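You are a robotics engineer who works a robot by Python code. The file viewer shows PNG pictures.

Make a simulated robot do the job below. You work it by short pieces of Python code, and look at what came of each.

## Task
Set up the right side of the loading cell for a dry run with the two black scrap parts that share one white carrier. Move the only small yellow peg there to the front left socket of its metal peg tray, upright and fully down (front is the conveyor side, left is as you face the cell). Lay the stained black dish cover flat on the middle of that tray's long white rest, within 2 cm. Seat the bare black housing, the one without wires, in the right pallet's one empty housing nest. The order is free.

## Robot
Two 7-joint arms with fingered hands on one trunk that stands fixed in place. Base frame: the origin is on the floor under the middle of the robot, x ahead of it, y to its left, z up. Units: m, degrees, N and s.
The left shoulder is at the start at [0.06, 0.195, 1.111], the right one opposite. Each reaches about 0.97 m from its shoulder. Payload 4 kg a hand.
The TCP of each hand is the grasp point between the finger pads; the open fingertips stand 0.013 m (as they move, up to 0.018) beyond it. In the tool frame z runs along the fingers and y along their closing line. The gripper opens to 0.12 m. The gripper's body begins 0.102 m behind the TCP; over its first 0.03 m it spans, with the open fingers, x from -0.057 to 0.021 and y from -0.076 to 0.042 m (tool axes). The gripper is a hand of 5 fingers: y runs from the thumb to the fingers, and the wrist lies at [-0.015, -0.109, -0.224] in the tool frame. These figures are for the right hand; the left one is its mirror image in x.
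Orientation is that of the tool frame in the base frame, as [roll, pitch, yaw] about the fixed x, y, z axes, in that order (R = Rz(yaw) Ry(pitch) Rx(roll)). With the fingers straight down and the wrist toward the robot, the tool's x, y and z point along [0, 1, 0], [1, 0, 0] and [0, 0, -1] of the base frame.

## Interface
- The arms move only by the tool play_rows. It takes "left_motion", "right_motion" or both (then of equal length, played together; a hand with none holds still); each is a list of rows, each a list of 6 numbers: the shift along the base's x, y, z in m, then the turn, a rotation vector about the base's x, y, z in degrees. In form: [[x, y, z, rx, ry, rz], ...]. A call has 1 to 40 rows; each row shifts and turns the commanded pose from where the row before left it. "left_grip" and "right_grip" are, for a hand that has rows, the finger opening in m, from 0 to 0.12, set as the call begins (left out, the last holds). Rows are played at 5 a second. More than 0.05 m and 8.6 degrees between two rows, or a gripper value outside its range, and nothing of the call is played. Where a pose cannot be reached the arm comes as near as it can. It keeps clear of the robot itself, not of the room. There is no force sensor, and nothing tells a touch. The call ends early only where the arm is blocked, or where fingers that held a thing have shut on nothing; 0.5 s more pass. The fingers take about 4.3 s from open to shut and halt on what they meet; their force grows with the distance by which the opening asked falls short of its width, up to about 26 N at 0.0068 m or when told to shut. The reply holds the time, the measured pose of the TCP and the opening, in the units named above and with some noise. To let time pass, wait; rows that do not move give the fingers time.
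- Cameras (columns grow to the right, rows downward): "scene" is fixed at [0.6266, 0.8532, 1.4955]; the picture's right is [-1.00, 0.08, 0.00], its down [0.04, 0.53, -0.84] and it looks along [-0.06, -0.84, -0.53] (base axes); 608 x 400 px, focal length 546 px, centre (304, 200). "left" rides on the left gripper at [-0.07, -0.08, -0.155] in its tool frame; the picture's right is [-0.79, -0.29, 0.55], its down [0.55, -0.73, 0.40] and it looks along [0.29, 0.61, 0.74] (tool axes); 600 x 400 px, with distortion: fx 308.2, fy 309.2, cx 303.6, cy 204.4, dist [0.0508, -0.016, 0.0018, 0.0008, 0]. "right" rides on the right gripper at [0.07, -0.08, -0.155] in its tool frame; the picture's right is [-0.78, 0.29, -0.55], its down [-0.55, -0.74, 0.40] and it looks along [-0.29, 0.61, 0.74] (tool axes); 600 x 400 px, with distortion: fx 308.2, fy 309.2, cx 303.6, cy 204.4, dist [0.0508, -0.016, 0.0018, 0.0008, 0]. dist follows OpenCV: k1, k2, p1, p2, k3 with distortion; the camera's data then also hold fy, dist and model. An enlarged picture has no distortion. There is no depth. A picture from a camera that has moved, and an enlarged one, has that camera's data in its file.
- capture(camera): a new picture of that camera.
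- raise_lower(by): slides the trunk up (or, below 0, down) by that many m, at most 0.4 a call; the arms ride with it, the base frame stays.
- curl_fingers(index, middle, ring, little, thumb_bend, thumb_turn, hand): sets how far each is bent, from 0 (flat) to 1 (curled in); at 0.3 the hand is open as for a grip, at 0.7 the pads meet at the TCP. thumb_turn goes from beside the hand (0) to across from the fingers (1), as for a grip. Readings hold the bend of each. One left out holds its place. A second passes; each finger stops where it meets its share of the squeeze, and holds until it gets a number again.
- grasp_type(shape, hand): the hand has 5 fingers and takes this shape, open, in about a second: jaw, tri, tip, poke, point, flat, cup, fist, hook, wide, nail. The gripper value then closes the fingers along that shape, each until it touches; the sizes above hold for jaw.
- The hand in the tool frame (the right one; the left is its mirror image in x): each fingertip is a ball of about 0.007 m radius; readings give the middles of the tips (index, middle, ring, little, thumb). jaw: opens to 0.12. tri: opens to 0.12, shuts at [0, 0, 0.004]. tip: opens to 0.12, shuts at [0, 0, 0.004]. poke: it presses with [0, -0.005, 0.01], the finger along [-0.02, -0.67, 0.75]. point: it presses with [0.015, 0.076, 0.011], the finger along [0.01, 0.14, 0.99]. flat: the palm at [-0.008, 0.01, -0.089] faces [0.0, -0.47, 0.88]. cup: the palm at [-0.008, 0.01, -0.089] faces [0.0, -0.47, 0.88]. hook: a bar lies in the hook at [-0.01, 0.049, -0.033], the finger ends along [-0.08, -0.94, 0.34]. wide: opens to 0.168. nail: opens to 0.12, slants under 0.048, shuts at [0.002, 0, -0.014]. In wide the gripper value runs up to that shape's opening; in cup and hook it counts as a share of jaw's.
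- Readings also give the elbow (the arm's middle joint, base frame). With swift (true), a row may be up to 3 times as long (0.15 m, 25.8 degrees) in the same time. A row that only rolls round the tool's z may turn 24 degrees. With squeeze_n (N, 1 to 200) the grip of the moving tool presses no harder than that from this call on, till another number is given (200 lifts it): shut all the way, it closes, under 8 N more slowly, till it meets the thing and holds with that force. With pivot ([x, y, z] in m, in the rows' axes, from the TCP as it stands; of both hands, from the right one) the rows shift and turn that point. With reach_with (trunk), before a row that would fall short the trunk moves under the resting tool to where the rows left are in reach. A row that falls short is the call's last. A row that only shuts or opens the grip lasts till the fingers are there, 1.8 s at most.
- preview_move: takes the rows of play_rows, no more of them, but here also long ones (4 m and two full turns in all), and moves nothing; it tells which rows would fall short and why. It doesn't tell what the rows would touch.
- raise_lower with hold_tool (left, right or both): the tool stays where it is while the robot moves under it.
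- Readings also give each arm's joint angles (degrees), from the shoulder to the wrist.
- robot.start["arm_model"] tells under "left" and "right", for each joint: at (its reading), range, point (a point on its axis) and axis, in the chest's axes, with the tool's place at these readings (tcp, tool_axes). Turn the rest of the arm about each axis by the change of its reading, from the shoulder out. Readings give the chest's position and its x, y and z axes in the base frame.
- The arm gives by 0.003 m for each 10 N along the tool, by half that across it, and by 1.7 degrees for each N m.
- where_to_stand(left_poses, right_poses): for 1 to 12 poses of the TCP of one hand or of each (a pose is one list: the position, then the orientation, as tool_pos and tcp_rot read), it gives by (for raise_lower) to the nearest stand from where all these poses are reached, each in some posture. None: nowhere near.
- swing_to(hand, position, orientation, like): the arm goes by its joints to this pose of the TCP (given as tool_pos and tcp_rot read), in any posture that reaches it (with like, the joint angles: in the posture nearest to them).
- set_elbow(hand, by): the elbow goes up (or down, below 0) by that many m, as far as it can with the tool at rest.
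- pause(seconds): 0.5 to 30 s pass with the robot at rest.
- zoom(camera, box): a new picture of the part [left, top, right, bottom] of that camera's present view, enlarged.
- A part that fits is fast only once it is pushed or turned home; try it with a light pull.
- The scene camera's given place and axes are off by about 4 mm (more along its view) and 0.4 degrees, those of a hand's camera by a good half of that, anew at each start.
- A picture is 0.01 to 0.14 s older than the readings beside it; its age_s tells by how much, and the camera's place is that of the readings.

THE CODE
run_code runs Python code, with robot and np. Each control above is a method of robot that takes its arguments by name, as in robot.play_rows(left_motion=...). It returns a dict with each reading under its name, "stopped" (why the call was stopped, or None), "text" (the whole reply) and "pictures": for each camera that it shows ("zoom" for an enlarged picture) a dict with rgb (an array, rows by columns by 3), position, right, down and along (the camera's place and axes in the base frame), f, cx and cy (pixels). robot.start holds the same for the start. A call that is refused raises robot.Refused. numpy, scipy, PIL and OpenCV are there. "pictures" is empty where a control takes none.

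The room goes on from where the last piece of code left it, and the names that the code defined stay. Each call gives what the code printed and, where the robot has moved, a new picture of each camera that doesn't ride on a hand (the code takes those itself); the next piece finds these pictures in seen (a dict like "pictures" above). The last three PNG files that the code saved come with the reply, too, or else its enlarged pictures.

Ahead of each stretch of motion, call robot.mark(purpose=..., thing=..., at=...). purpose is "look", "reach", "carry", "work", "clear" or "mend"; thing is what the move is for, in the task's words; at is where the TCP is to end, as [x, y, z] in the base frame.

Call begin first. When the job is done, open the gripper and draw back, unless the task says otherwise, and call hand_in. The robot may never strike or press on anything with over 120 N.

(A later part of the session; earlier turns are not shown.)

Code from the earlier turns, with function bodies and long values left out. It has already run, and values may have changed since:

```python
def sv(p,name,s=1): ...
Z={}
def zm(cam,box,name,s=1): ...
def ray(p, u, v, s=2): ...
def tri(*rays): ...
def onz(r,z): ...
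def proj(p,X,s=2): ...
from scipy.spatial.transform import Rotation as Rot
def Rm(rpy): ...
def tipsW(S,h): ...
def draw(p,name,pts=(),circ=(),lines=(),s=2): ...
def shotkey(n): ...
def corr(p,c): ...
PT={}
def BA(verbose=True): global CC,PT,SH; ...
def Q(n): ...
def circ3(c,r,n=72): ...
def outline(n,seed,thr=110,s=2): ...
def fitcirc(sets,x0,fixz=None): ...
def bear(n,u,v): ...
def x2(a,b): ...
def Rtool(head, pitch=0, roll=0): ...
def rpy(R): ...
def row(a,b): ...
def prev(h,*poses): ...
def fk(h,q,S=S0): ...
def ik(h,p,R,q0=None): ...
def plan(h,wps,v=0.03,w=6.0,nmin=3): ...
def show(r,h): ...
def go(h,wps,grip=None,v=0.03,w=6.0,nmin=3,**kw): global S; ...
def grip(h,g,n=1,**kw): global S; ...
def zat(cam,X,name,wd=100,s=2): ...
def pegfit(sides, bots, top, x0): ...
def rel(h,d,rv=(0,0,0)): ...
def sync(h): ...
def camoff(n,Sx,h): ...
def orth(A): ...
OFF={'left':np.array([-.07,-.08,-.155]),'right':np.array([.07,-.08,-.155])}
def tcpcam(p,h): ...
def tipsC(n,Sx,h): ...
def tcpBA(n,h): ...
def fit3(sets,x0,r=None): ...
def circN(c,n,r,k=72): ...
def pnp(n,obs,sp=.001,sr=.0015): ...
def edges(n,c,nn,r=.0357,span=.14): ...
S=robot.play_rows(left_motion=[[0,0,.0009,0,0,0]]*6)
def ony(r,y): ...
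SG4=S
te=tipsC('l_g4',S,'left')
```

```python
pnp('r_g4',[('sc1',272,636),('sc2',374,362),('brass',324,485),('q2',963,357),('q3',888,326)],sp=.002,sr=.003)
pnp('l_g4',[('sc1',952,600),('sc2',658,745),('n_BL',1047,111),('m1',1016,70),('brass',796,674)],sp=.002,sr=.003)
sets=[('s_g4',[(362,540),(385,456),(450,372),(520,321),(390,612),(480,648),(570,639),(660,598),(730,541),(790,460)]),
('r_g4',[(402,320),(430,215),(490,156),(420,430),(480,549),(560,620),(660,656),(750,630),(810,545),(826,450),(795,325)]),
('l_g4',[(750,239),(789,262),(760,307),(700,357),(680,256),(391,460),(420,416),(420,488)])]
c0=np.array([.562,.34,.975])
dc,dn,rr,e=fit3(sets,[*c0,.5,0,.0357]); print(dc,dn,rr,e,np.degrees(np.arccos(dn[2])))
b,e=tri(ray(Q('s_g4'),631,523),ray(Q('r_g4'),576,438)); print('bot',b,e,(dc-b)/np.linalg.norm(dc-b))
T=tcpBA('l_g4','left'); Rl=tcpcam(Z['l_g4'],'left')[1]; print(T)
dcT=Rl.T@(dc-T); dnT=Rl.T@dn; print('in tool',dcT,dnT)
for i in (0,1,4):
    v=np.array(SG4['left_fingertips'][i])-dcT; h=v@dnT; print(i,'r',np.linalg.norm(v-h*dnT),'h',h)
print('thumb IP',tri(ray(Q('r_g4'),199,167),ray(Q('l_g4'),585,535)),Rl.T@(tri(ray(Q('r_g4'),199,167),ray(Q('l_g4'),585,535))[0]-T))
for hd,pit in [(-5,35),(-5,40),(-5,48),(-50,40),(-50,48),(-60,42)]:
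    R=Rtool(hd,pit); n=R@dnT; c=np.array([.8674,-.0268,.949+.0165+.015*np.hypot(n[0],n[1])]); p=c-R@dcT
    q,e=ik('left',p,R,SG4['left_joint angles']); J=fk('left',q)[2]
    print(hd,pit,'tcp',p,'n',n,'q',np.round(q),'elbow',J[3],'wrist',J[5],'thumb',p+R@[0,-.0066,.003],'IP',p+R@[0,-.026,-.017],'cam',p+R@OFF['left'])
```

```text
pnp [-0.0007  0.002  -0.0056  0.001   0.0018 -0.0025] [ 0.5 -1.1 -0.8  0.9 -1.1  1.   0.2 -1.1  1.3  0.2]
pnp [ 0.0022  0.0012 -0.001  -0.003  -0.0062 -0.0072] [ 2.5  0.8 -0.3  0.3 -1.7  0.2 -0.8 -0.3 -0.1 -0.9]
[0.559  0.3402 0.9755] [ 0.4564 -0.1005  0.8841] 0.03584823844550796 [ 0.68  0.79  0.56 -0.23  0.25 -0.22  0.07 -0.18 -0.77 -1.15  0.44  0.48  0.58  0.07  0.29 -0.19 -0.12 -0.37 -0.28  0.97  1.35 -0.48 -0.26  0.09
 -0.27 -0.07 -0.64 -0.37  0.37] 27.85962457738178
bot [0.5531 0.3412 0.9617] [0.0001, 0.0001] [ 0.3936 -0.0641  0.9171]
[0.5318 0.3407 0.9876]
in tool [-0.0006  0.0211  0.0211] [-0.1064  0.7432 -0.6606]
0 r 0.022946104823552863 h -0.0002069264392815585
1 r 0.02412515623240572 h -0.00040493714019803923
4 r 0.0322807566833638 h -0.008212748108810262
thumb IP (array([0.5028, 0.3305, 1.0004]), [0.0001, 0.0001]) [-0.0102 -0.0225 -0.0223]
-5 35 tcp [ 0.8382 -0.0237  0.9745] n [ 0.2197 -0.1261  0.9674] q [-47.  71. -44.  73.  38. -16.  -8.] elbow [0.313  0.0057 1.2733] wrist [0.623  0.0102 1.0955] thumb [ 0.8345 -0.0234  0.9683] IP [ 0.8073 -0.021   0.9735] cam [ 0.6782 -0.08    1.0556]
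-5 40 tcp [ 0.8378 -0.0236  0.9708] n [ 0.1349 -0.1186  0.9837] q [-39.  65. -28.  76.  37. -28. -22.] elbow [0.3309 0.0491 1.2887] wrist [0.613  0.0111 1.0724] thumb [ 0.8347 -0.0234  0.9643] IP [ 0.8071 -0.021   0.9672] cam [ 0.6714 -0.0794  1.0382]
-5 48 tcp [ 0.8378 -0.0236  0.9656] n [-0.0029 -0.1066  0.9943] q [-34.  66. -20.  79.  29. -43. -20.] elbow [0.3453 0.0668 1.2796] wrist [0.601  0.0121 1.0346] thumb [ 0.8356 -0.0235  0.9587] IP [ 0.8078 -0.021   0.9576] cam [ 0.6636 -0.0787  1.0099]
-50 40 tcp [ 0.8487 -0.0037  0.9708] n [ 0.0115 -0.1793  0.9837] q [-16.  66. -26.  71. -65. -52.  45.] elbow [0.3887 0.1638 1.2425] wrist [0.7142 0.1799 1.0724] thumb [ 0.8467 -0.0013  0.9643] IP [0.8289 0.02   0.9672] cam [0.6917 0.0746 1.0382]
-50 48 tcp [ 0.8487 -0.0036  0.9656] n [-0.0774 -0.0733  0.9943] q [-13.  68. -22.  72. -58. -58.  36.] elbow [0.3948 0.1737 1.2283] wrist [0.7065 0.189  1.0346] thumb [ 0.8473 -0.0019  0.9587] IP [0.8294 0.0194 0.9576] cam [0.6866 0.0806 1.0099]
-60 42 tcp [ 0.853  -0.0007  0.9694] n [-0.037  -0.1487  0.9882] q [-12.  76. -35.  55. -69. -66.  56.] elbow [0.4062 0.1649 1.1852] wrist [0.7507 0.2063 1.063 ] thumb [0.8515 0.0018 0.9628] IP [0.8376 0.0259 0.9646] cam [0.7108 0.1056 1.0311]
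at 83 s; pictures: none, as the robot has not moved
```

```python
dnA=dn+(dc-b)/np.linalg.norm(dc-b); dnA/=np.linalg.norm(dnA); dnT=Rl.T@dnA
def level(R):
    n=R@dnT; ax=np.cross(n,[0,0,1.]); return Rot.from_rotvec(ax/np.linalg.norm(ax)*np.arcsin(np.linalg.norm(ax))).as_matrix()@R
RL=level(Rtool(-50,46)); RESTC=np.array([PT['restmid'][0],PT['restmid'][1],.949])
TL=RESTC+[0,0,.0165]-RL@dcT; print(RESTC,TL,rpy(RL))
q,e=ik('left',TL,RL,SG4['left_joint angles']); print(np.round(q),fk('left',q)[2][[3,5,6]],TL+RL@OFF['left'])
wr=[([.60,.08,1.11],Rtool(52,-3,3)),([.56,-.16,1.16],Rtool(12,0))]
wl=[([.60,.27,1.03],Rtool(-12,30)),([.79,.05,1.035],level(Rtool(-44,46))),(TL+[0,0,.014],RL)]
t=robot.preview_move(right_motion=plan('right',wr,v=0.035)[0])['text']; print(t)
if t.startswith('every row'):
    robot.mark(purpose='clear',thing='stained black dish cover',at=[.56,-.16,1.16])
    go('right',wr,v=0.035)
    rows,Ps=plan('left',wl,v=0.024,w=4); t=robot.preview_move(left_motion=rows+[[0,0,-.016,0,0,0]])['text']; print(len(rows),t)
    if t.startswith('every row'):
        robot.mark(purpose='carry',thing='stained black dish cover',at=[float(v) for v in TL])
        go('left',wl,v=0.024,w=4); SK1=S
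        zat('scene',RESTC+[0,0,.02],'s_k1',102); zat('right',RESTC+[0,0,.02],'r_k1',110); zat('left',RESTC+[0,0,.02],'l_k1',280)
        print(tcpcam(Z['l_k1'],'left')[0])
```

```text
[ 0.8674 -0.0269  0.949 ] [ 0.8486 -0.0037  0.9648] [133.6737   5.0634  39.9856]
[-12.  68. -23.  70. -61. -57.  44.] [[0.3962 0.1737 1.2244]
 [0.713  0.1916 1.0391]
 [0.7571 0.1379 1.031 ]] [0.691  0.0825 1.02  ]
every row is in reach
right fingertips at the last pose, as now bent (base frame): [[0.627, -0.131, 1.157], [0.548, -0.173, 1.23], [0.549, -0.188, 1.236], [0.552, -0.199, 1.24], [0.598, -0.133, 1.192]]
stopped: None t 86.4
 pos [0.5567, -0.1629, 1.1607] cmd [ 0.56 -0.16  1.16] roterr [ 0.0209 -0.0978  0.1   ] w 0.0001
 bend [0.25, 1.0, 1.0, 1.0, 0.99, 0.88] tips [[0.0149, 0.0736, 0.0034], [-0.0097, -0.0113, -0.0692], [-0.0237, -0.0128, -0.0749], [-0.0357, -0.0117, -0.0785], [0.02, 0.0458, -0.0314]]
 q [-16.4, 1.6, 3.8, 115.2, -36.1, 36.5, 26.1] elbow [0.1063, -0.2996, 1.4486] chest [0.0018, 0.0013, 1.11]
[[ 0.6255 -0.1329  1.1574]
 [ 0.5476 -0.1748  1.2299]
 [ 0.549  -0.1888  1.2356]
 [ 0.5526 -0.2003  1.2392]
 [ 0.5972 -0.1338  1.1922]]
27 every row is in reach
left fingertips at the last pose, as now bent (base frame): [[0.847, -0.015, 0.965], [0.86, -0.005, 0.965], [0.831, 0.061, 1.011], [0.839, 0.075, 1.012], [0.846, -0.003, 0.956]]
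stopped: None t 92.3
 pos [0.8497, -0.0041, 0.978] cmd [ 0.8486 -0.0037  0.9788] roterr [-0.1558 -0.0836  0.4298] w 0.001
 bend [0.7, 0.7, 1.0, 1.0, 0.69, 1.0] tips [[-0.0086, 0.006, 0.0058], [0.0087, 0.0067, 0.0041], [0.0249, -0.006, -0.0795], [0.0391, -0.0067, -0.0842], [-0.0015, -0.0066, 0.0026]]
 q [-8.5, 64.3, -14.5, 72.0, -65.7, -52.3, 41.7] elbow [0.3915, 0.1987, 1.2386] chest [0.0029, -0.0001, 1.1103]
[[ 0.8486 -0.016   0.9791]
 [ 0.8614 -0.0041  0.9793]
 [ 0.8319  0.0619  1.026 ]
 [ 0.8404  0.0742  1.0274]
 [ 0.8464 -0.0034  0.9716]]
[ 0.8498 -0.005   0.9797]
at 92 s; pictures: scene, s_k1.png, r_k1.png, l_k1.png
```

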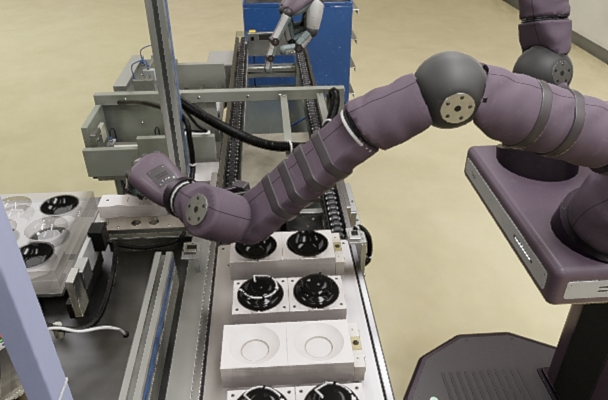

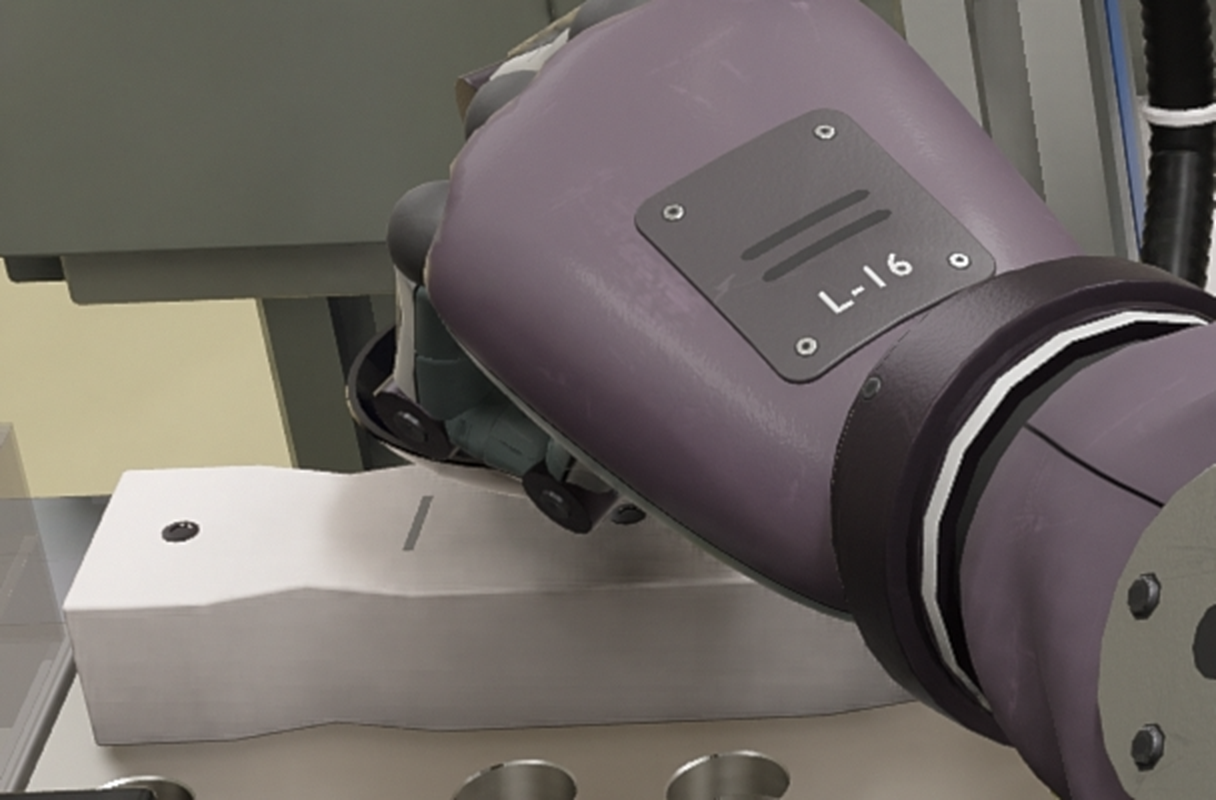

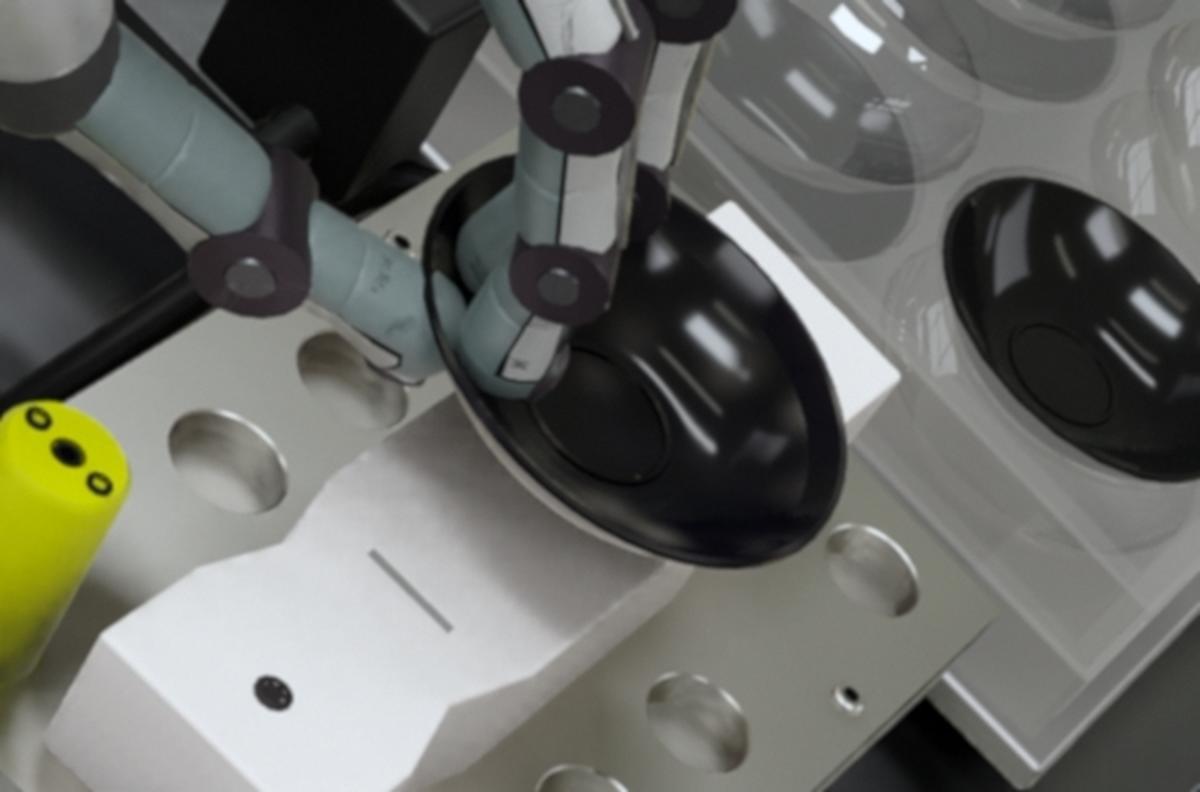

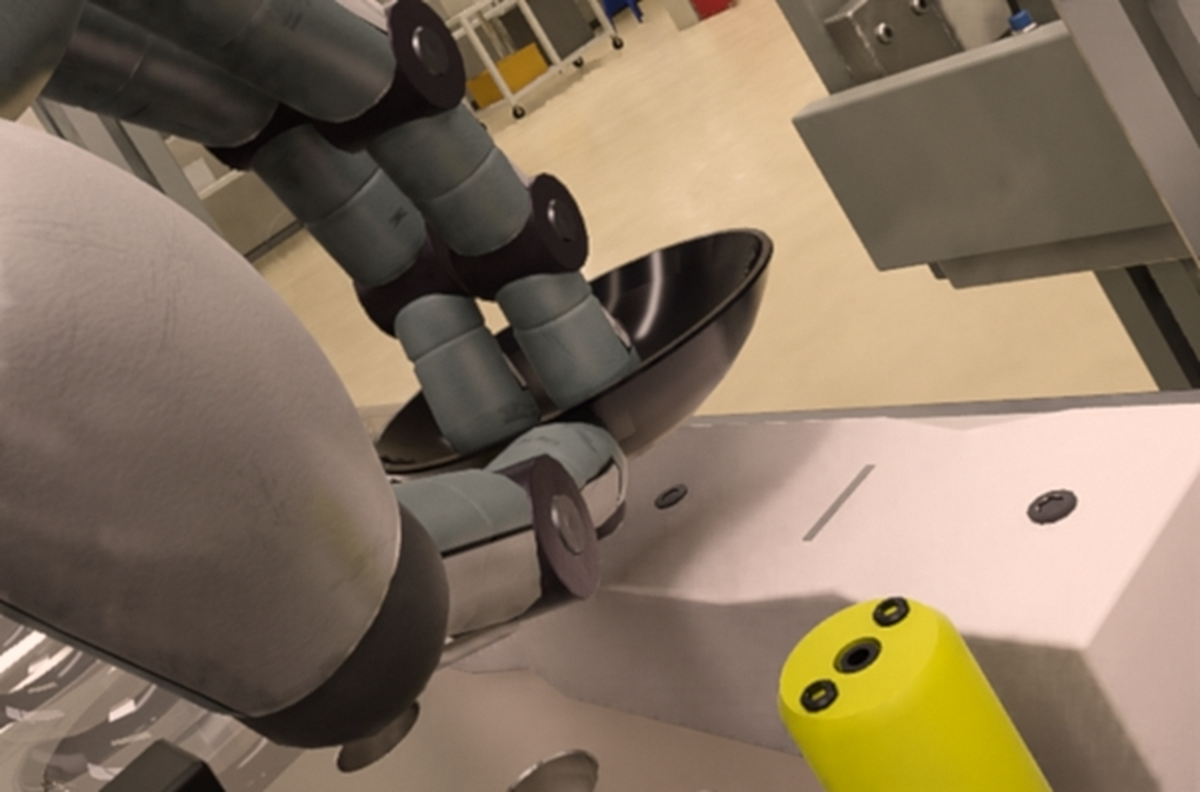

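```python
PT['pegnew']=np.array([PT['sockFL'][0],PT['sockFL'][1],PT['pegtop'][2]])
pnp('r_k1',[('restfront',273,693),('sock2',228,461),('pegnew',68,453),('rest_BL',729,200),('rest_BR',900,375),('screwB',402,241)],sp=.002,sr=.003)
pnp('l_k1',[('restfront',1052,505),('restmid',671,495),('pegnew',858,656)],sp=.002,sr=.003)
sets=[('r_k1',[(422,255),(450,187),(500,157),(445,360),(520,467),(620,540),(730,568),(810,540),(847,450),(825,360),(770,278),(700,213)]),
('l_k1',[(742,228),(774,250),(745,293),(690,337),(660,248),(376,450),(410,400),(400,474)]),('s_k1',[(346,390),(372,341),(375,433)])]
c0=RESTC+[0,0,.031]
dc,dn,rr,e=fit3(sets,[*c0,0,0,.0357]); print(dc,dn,rr,e,np.degrees(np.arccos(dn[2])))
print('floor centre',onz(ray(Q('r_k1'),601,415),dc[2]-.0138)); print(PT['restmid'],[PT[k] for k in ['rest_FL','rest_FR','rest_BL','rest_BR']])
print(tcpBA('l_k1','left'))
```

```text
pnp [ 0.     -0.0007  0.0005 -0.0008 -0.0014  0.0011] [-1.  -1.1 -0.1  0.2  1.3  0.7  0.1 -0.1  0.9  0.6 -1.2 -0.2]
pnp [ 0.0003  0.0014  0.     -0.0017 -0.0036  0.0031] [-0.   1.3 -1.1 -0.2  0.7 -0.9]
[ 0.87   -0.0272  0.9787] [ 0.0118 -0.0495  0.9987] 0.035780512505132915 [ 0.04  0.08  0.28 -0.12  0.06  0.08 -0.17 -0.39  0.04  0.45  0.27  0.42 -0.11  0.28  0.39 -0.69  0.02 -0.96 -0.6   0.08  0.05 -0.08 -0.6 ] 2.9178492649342163
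floor centre [ 0.8705 -0.0267  0.9649]
[ 0.8674 -0.0269  0.9496] [array([ 0.7831, -0.0073,  0.9486]), array([ 0.7831, -0.047 ,  0.9493]), array([ 0.9511, -0.0066,  0.9487]), array([ 0.9517, -0.0471,  0.9485])]
[ 0.8504 -0.0038  0.9784]
at 92 s; pictures: none, as the robot has not moved
```

```python
robot.mark(purpose='carry',thing='stained black dish cover',at=[.8475,-.0038,.9642])
go('left',[rel('left',[-.0022,0,-.008],[-1,0,0]),rel('left',[-.0025,0,-.0145],[-1.2,0,0])],v=0.004); SK2=S
zat('right',RESTC+[0,0,.02],'r_k2',110); zat('left',RESTC+[0,0,.008],'l_k2',280)
print(tcpcam(Z['l_k2'],'left')[0])
```

```text
stopped: None t 93.5
 pos [0.8473, -0.0048, 0.9649] cmd [ 0.8461 -0.0037  0.9643] roterr [0.2884 0.199  0.4667] w 0.001
 bend [0.7, 0.7, 1.0, 1.0, 0.69, 1.0] tips [[-0.0086, 0.006, 0.0058], [0.0087, 0.0067, 0.0041], [0.0249, -0.006, -0.0795], [0.0391, -0.0067, -0.0842], [-0.0015, -0.0066, 0.0026]]
 q [-7.8, 65.5, -13.9, 72.2, -64.8, -53.2, 40.3] elbow [0.3929, 0.1992, 1.2301] chest [0.0029, -0.0001, 1.1103]
[[ 0.8462 -0.0167  0.9662]
 [ 0.859  -0.0048  0.9661]
 [ 0.8297  0.0619  1.0121]
 [ 0.8382  0.0742  1.0133]
 [ 0.844  -0.0042  0.9585]]
[ 0.8468 -0.0047  0.9666]
at 94 s; pictures: scene, r_k2.png, l_k2.png
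```

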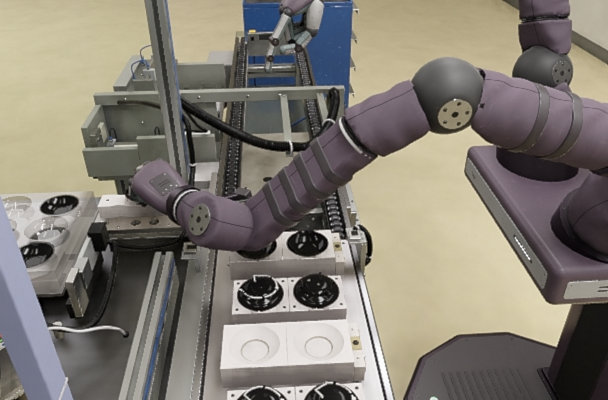

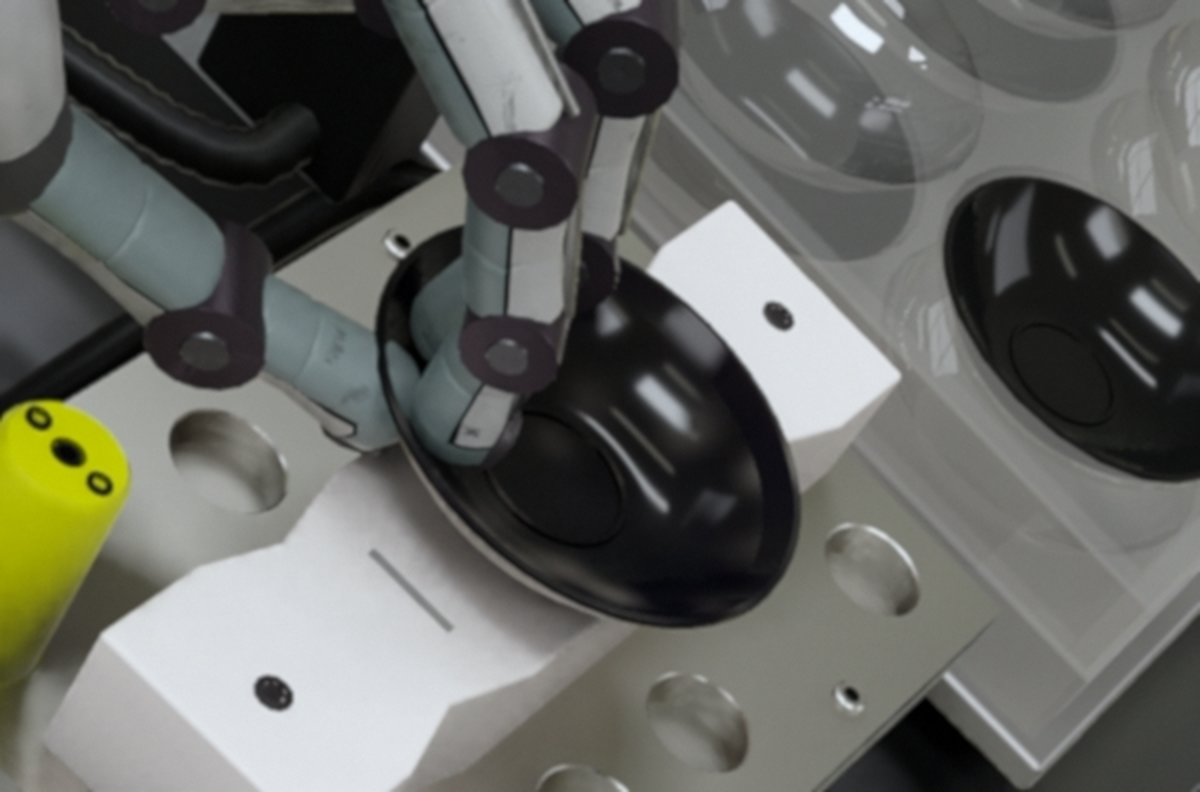

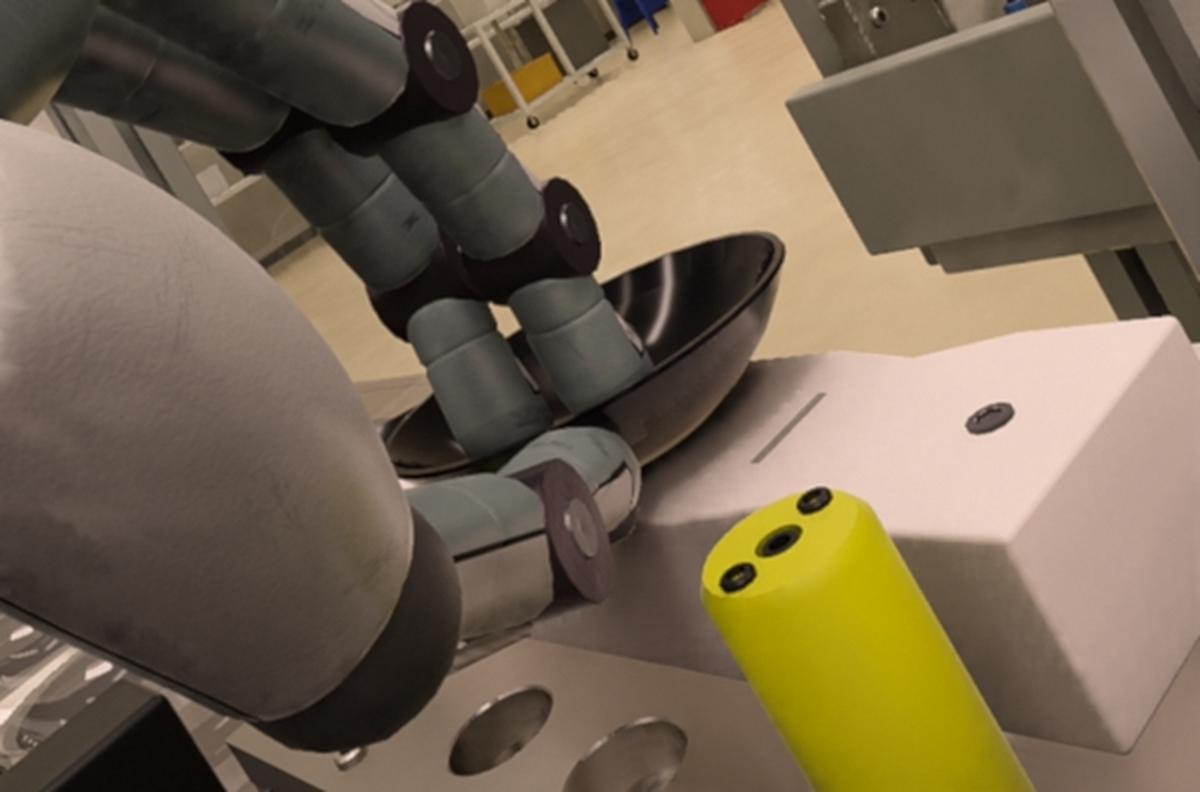

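```python
robot.mark(purpose='clear',thing='stained black dish cover',at=[.60,.25,1.12])
grip('left',0.017); SK3=S
zat('right',RESTC+[0,0,.02],'r_k3',110); zat('left',RESTC+[0,0,.008],'l_k3',280)
```

```text
stopped: None t 95.0
 pos [0.8473, -0.0052, 0.9692] cmd [ 0.8461 -0.0037  0.9643] roterr [-0.2446 -0.2493  0.2376] w 0.0186
 bend [0.64, 0.65, 0.95, 0.96, 0.63, 1.0] tips [[-0.0088, 0.0163, 0.0048], [0.0075, 0.0154, 0.0049], [0.0244, -0.0094, -0.0651], [0.0375, -0.0113, -0.0736], [-0.0001, -0.0152, 0.0023]]
 q [-7.8, 65.4, -13.8, 72.1, -64.6, -53.5, 40.2] elbow [0.3929, 0.1992, 1.2301] chest [0.0025, -0.0002, 1.1104]
[[ 0.8506 -0.0214  0.9788]
 [ 0.8627 -0.0106  0.9765]
 [ 0.8337  0.0545  1.0035]
 [ 0.8391  0.0689  1.0065]
 [ 0.8407  0.0004  0.9565]]
at 95 s; pictures: scene, r_k3.png, l_k3.png
```

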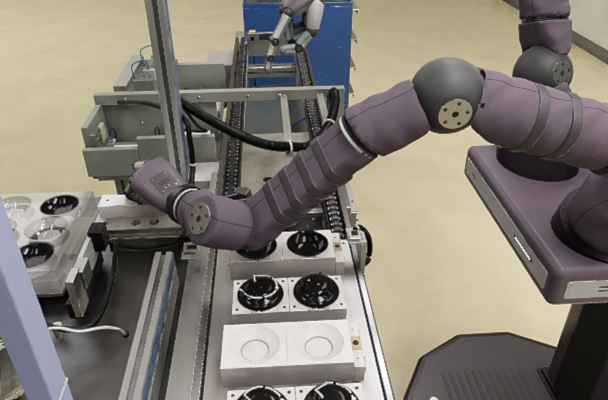

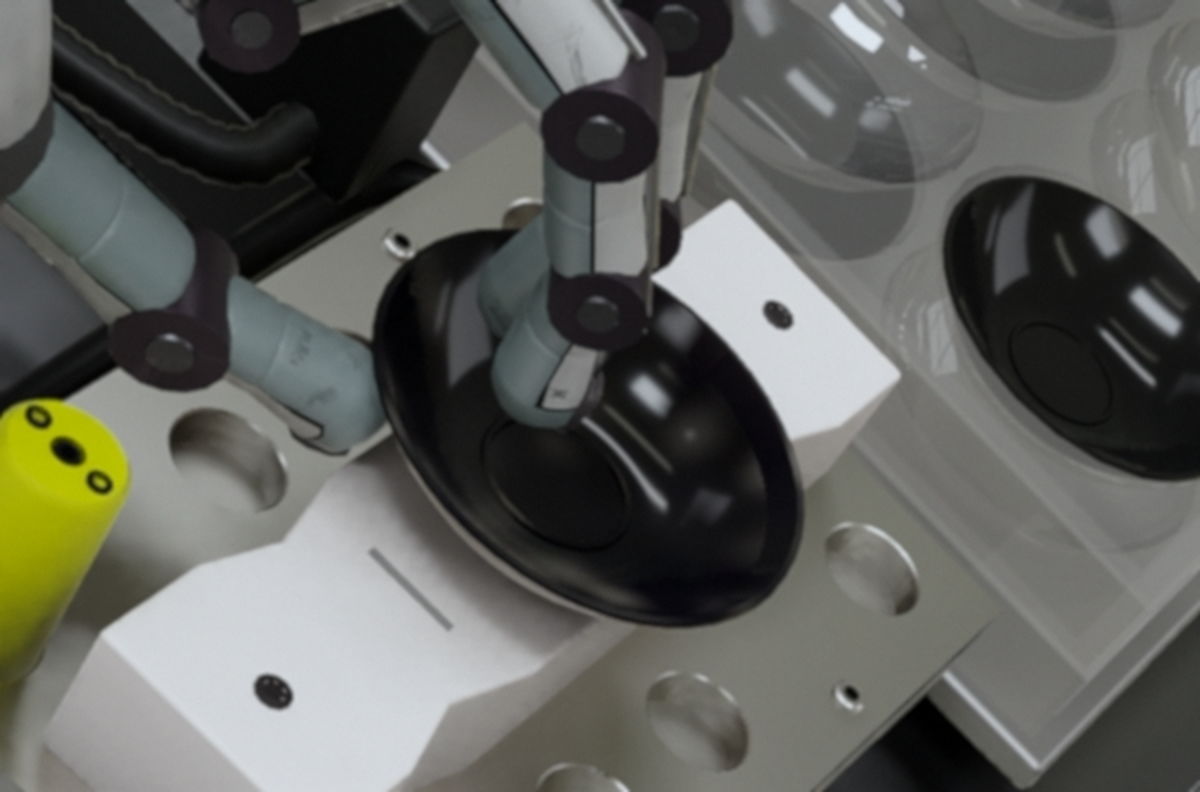

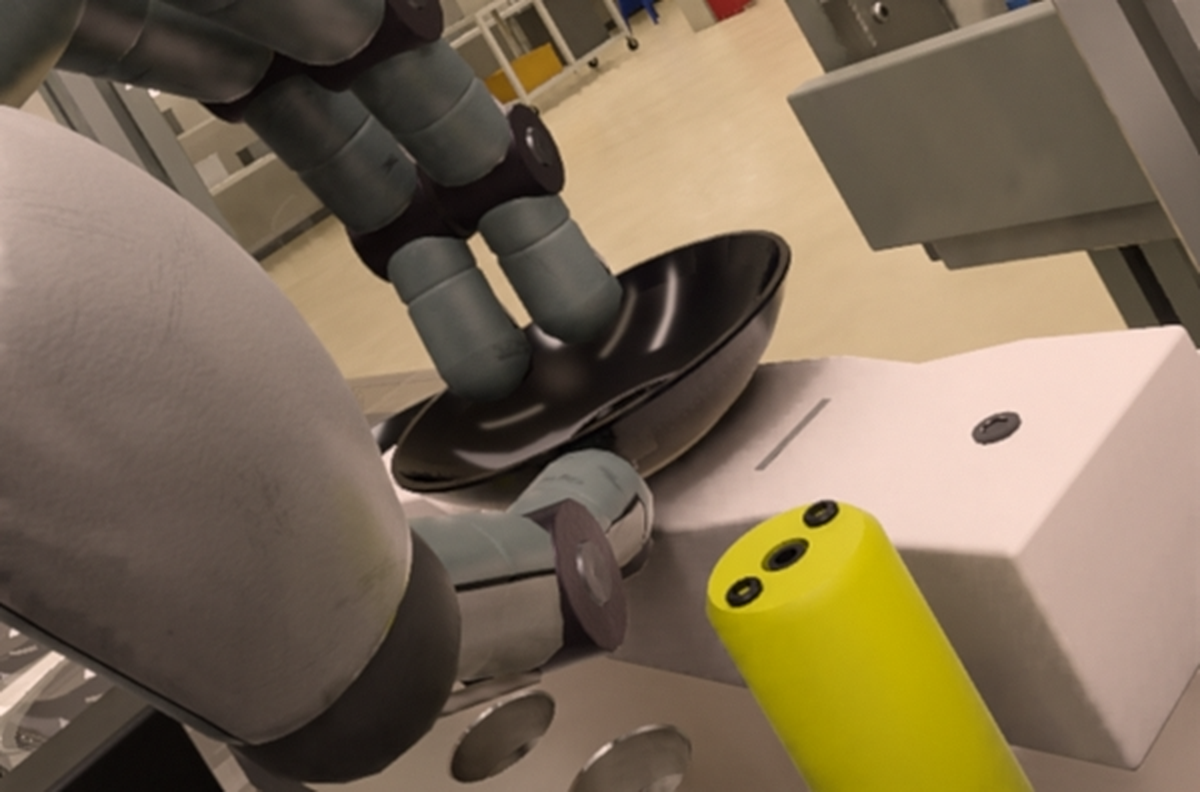

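```python
robot.mark(purpose='clear',thing='stained black dish cover',at=[.55,.26,1.17])
w1=[rel('left',[-.004,.009,.005]),rel('left',[-.011,.028,.022]),rel('left',[-.018,.045,.05])]
w2=[([.75,.13,1.10],Rtool(-35,30)),([.50,.30,1.18],Rtool(-5,5))]
t=prev('left',*w1,*w2)['text']; print(t)
if t.startswith('every row'):
    go('left',w1,v=0.01)
    go('left',w2,grip=0.1,v=0.035,squeeze_n=200)
    S=robot.grasp_type(shape='jaw',hand='right')
    zat('scene',RESTC+[-.01,0,.0],'s_z1',130); zat('right',RESTC+[-.02,0,.0],'r_z1',140); zat('scene',[.60,.233,.94],'s_z2',130)
```

```text
every row is in reach
left fingertips at the last pose, as now bent (base frame): [[0.516, 0.291, 1.177], [0.516, 0.307, 1.178], [0.486, 0.325, 1.245], [0.486, 0.338, 1.253], [0.485, 0.301, 1.176]]
stopped: None t 97.5
 pos [0.8283, 0.0409, 1.0146] cmd [0.8281 0.0413 1.0143] roterr [0.1364 0.0705 0.2869] w 0.0194
 bend [0.64, 0.65, 0.95, 0.96, 0.63, 1.0] tips [[-0.0088, 0.0163, 0.0048], [0.0075, 0.0154, 0.0049], [0.0244, -0.0094, -0.0651], [0.0379, -0.0117, -0.0729], [-0.0006, -0.0167, 0.0036]]
 q [-6.9, 56.5, -15.8, 79.7, -68.6, -55.7, 42.7] elbow [0.3748, 0.2253, 1.2728] chest [0.0028, 0.0001, 1.1103]
[[0.8317 0.0247 1.0241]
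 [0.8437 0.0355 1.0217]
 [0.8148 0.1003 1.0494]
 [0.8207 0.1148 1.0516]
 [0.8211 0.0462 1.0001]]
stopped: None t 103.4
 pos [0.4993, 0.3005, 1.1822] cmd [0.5  0.3  1.18] roterr [0.1082 0.0911 0.2001] w 0.1005
 bend [0.37, 0.37, 0.95, 0.96, 0.37, 0.98] tips [[-0.0077, 0.0566, 0.0041], [0.009, 0.056, 0.0042], [0.0244, -0.0094, -0.0651], [0.0379, -0.0117, -0.0729], [0.0001, -0.0576, 0.0041]]
 q [62.5, -21.0, 54.4, 113.7, 12.9, 35.2, -23.3] elbow [0.0394, 0.2102, 1.4618] chest [0.0015, 0.0005, 1.1107]
[[0.5552 0.2881 1.1829]
 [0.556  0.3048 1.1828]
 [0.4865 0.326  1.2463]
 [0.4846 0.3396 1.2539]
 [0.4425 0.3054 1.1732]]
at 104 s; pictures: scene, s_z1.png, r_z1.png, s_z2.png
```

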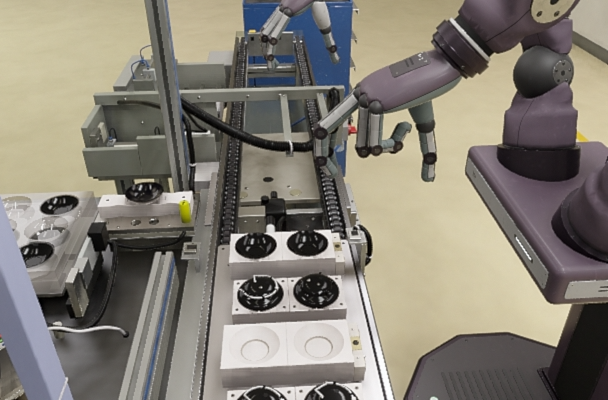

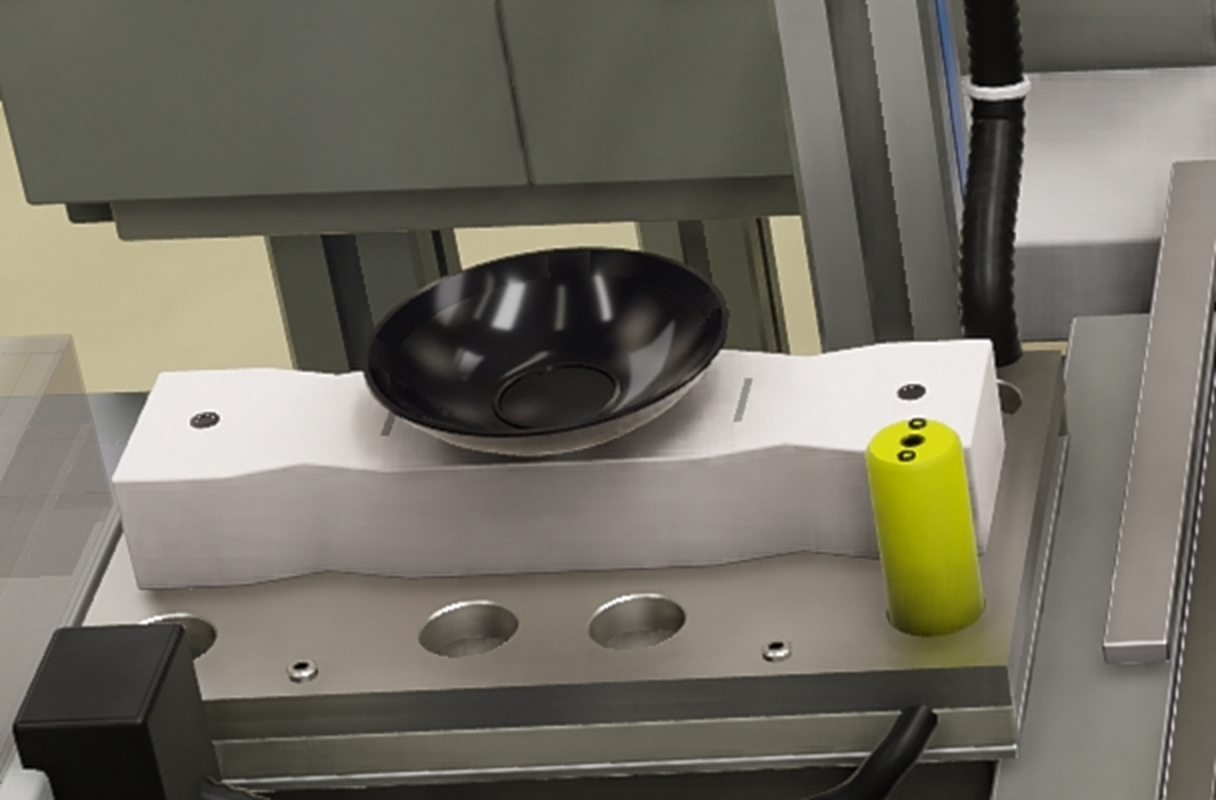

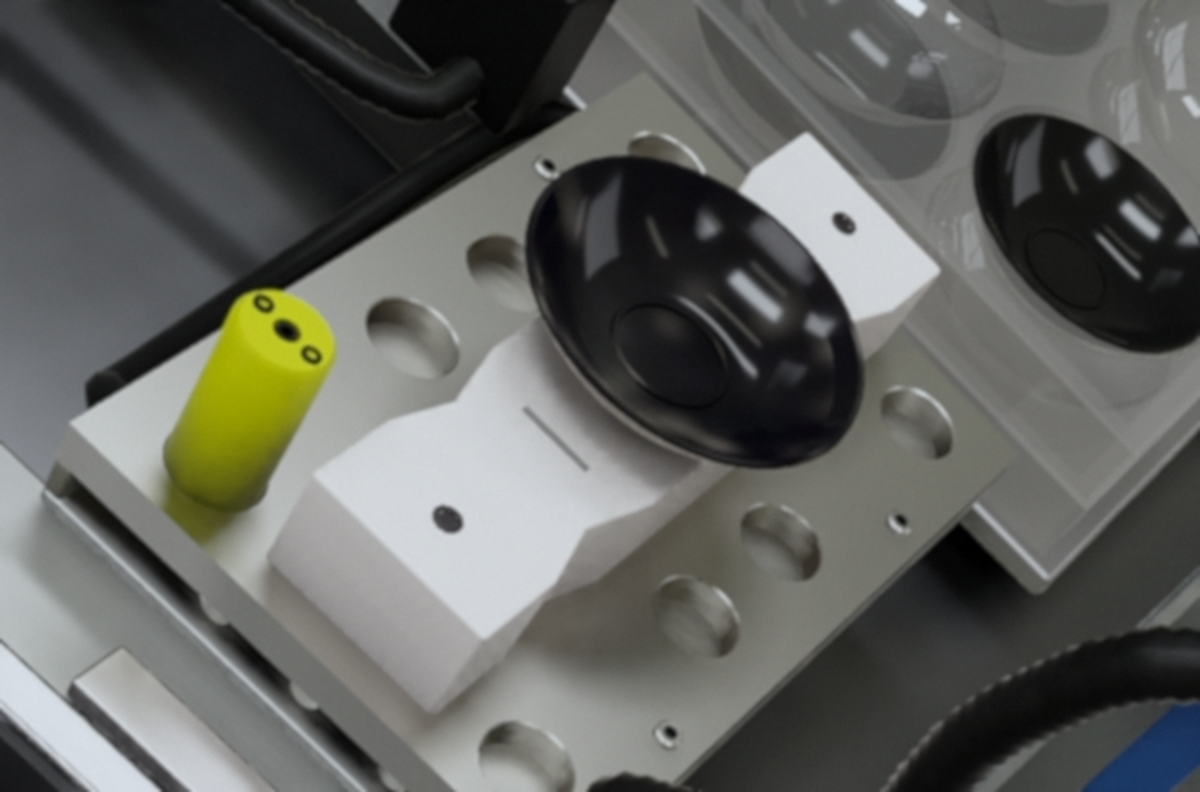

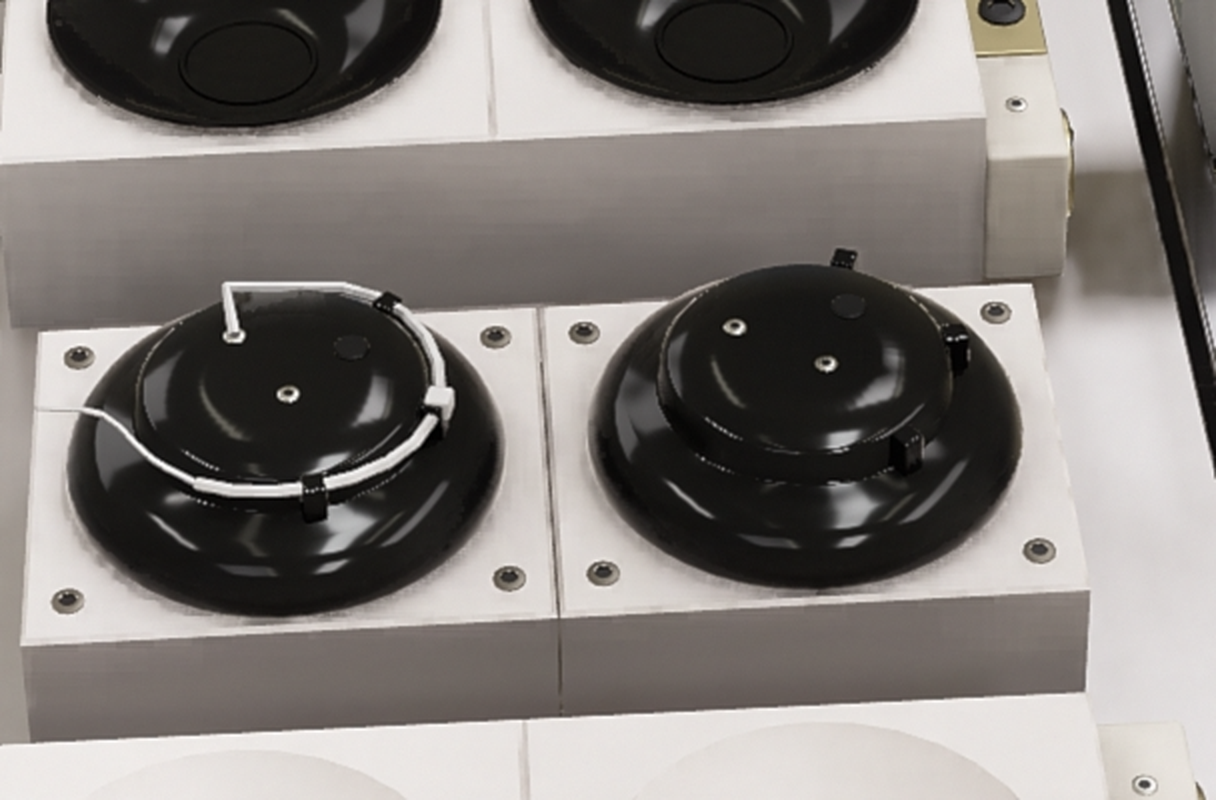

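```python
pnp('r_z1',[('restfront',448,519),('restback',844,223),('sock2',413,337),('pegnew',287,329),('screwB',547,165),('rest_BL',805,131),('rest_BR',940,270)],sp=.002,sr=.003)
sets=[('s_z1',[(365,362),(729,318),(590,247),(500,257),(420,290),(690,270),(520,436),(420,421),(620,416),(700,366)]),
('r_z1',[(526,250),(620,156),(550,180),(700,175),(790,236),(845,310),(864,385),(830,448),(765,468),(670,440),(560,342)])]
dc,dn,rr,e=fit3(sets,[*RESTC[:2],.965,0,0,.0357]); print(dc,dn,rr,e,'tilt',np.degrees(np.arccos(dn[2])),'off',dc[:2]-RESTC[:2])
print('floor',tri(ray(Q('s_z1'),557,396),ray(Q('r_z1'),670,355)))
print('peg top px',proj(Q('s_z1'),PT['pegnew']),'seen 912,441')
zat('left',[.59,.233,.94],'l_z2',170)
zat('scene',RESTC+[-.01,0,.0],'s_z3',130)
draw(Q('s_z3'),'s_z3.png',lines=[circ3(dc,.0357)])
```

```text
pnp [-0.0008 -0.      0.0011  0.0008 -0.0001  0.0014] [-1.  -1.1 -0.5 -1.1 -0.8 -0.   1.   1.4  0.4 -0.6  0.4  1.1  0.4  0.3]
[ 0.8673 -0.0276  0.9652] [0.0007 0.0088 1.    ] 0.03547022706561959 [-0.16  0.08 -0.12  0.54  0.3  -0.8   0.31 -0.55  0.09 -1.01  0.05  0.46  0.57 -0.11 -0.51 -0.39  0.2   0.07  0.47 -0.06 -0.21] tilt 0.5066655743264347 off [-0.0001 -0.0008]
floor (array([ 0.8676, -0.0278,  0.9513]), [0.0001, 0.0001])
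peg top px [[911.4805 439.4871]] seen 912,441
at 104 s; pictures: l_z2.png, s_z3.png
```

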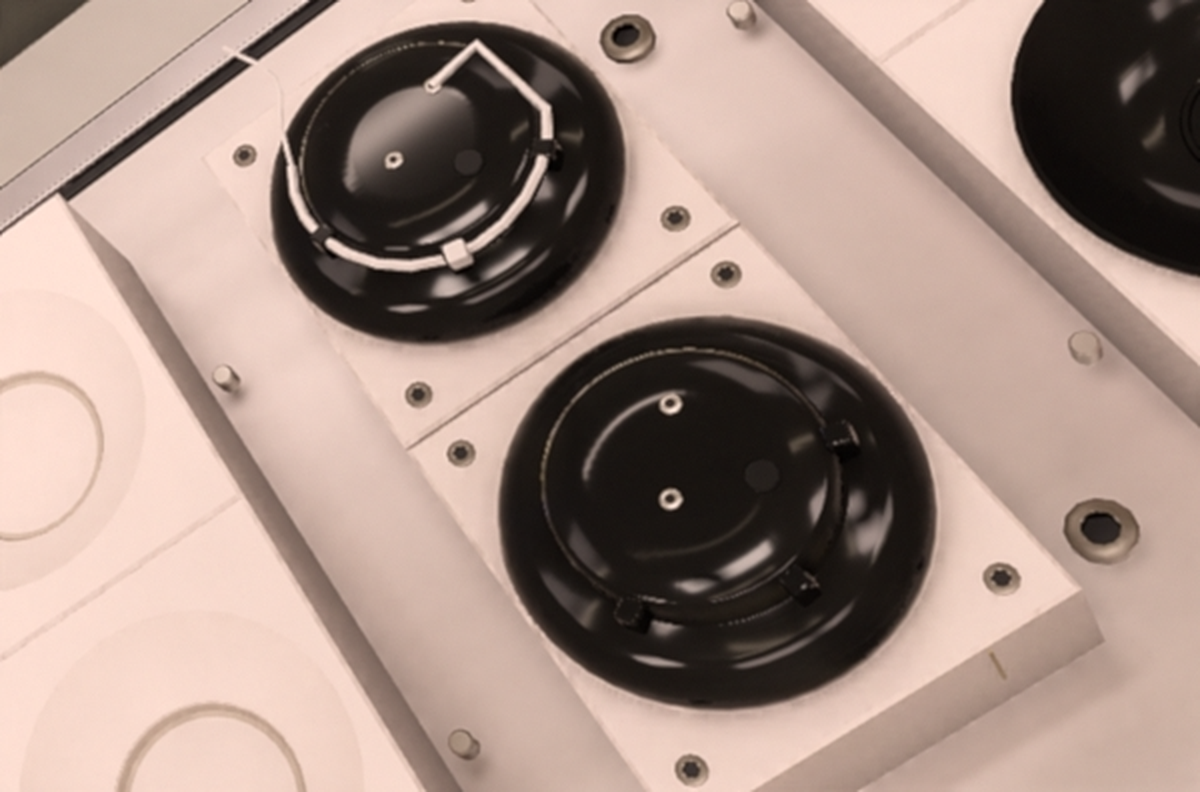

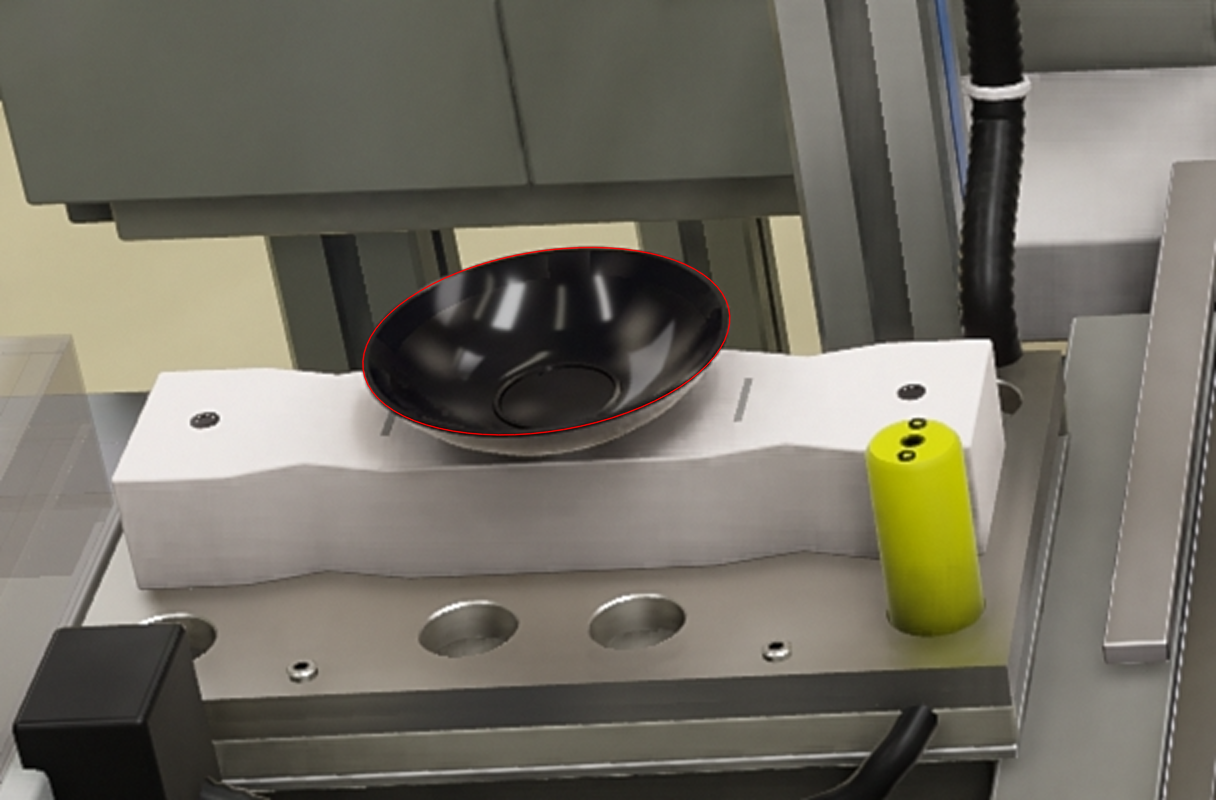

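```python
pnp('l_z2',[('n_BL',461,453),('n_BR',726,273),('n_FR',1001,578),('n_FL',691,770),('m1',418,394),('m2',675,217),('m4',244,155)],sp=.002,sr=.003)
for k,a,b_ in [('bare eyelet',(826,363.5),(671,499)),('bare 2',(734.5,326),(671,403)),('bare btn',(848,306),(762,475)),('wired eyelet',(287.5,394),(394,160))]:
    print(k,*tri(ray(Q('s_z2'),*a),ray(Q('l_z2'),*b_)))
NC=np.mean([PT[k] for k in ['n_BL','n_BR','n_FL','n_FR']],0); print('centred eyelet would be',NC[:2]+[-.0032,.0039])
```

```text
pnp [-0.0001 -0.0006  0.0005  0.0009 -0.0008  0.0003] [-1.  -0.1 -0.3  0.2  0.1  0.1  0.4 -0.4  0.4  0.2  0.2  0.4  0.1 -0.4]
bare eyelet [0.5651 0.2362 0.9511] [0.0001, 0.0001]
bare 2 [0.5791 0.2261 0.9511] [0.0, 0.0]
bare btn [0.5602 0.2222 0.9509] [0.0001, 0.0001]
wired eyelet [0.6517 0.2373 0.9508] [0.0001, 0.0001]
centred eyelet would be [0.5648 0.2361]
at 104 s; pictures: none, as the robot has not moved
```

Request:
hand_in()

```text
Handed in.
```

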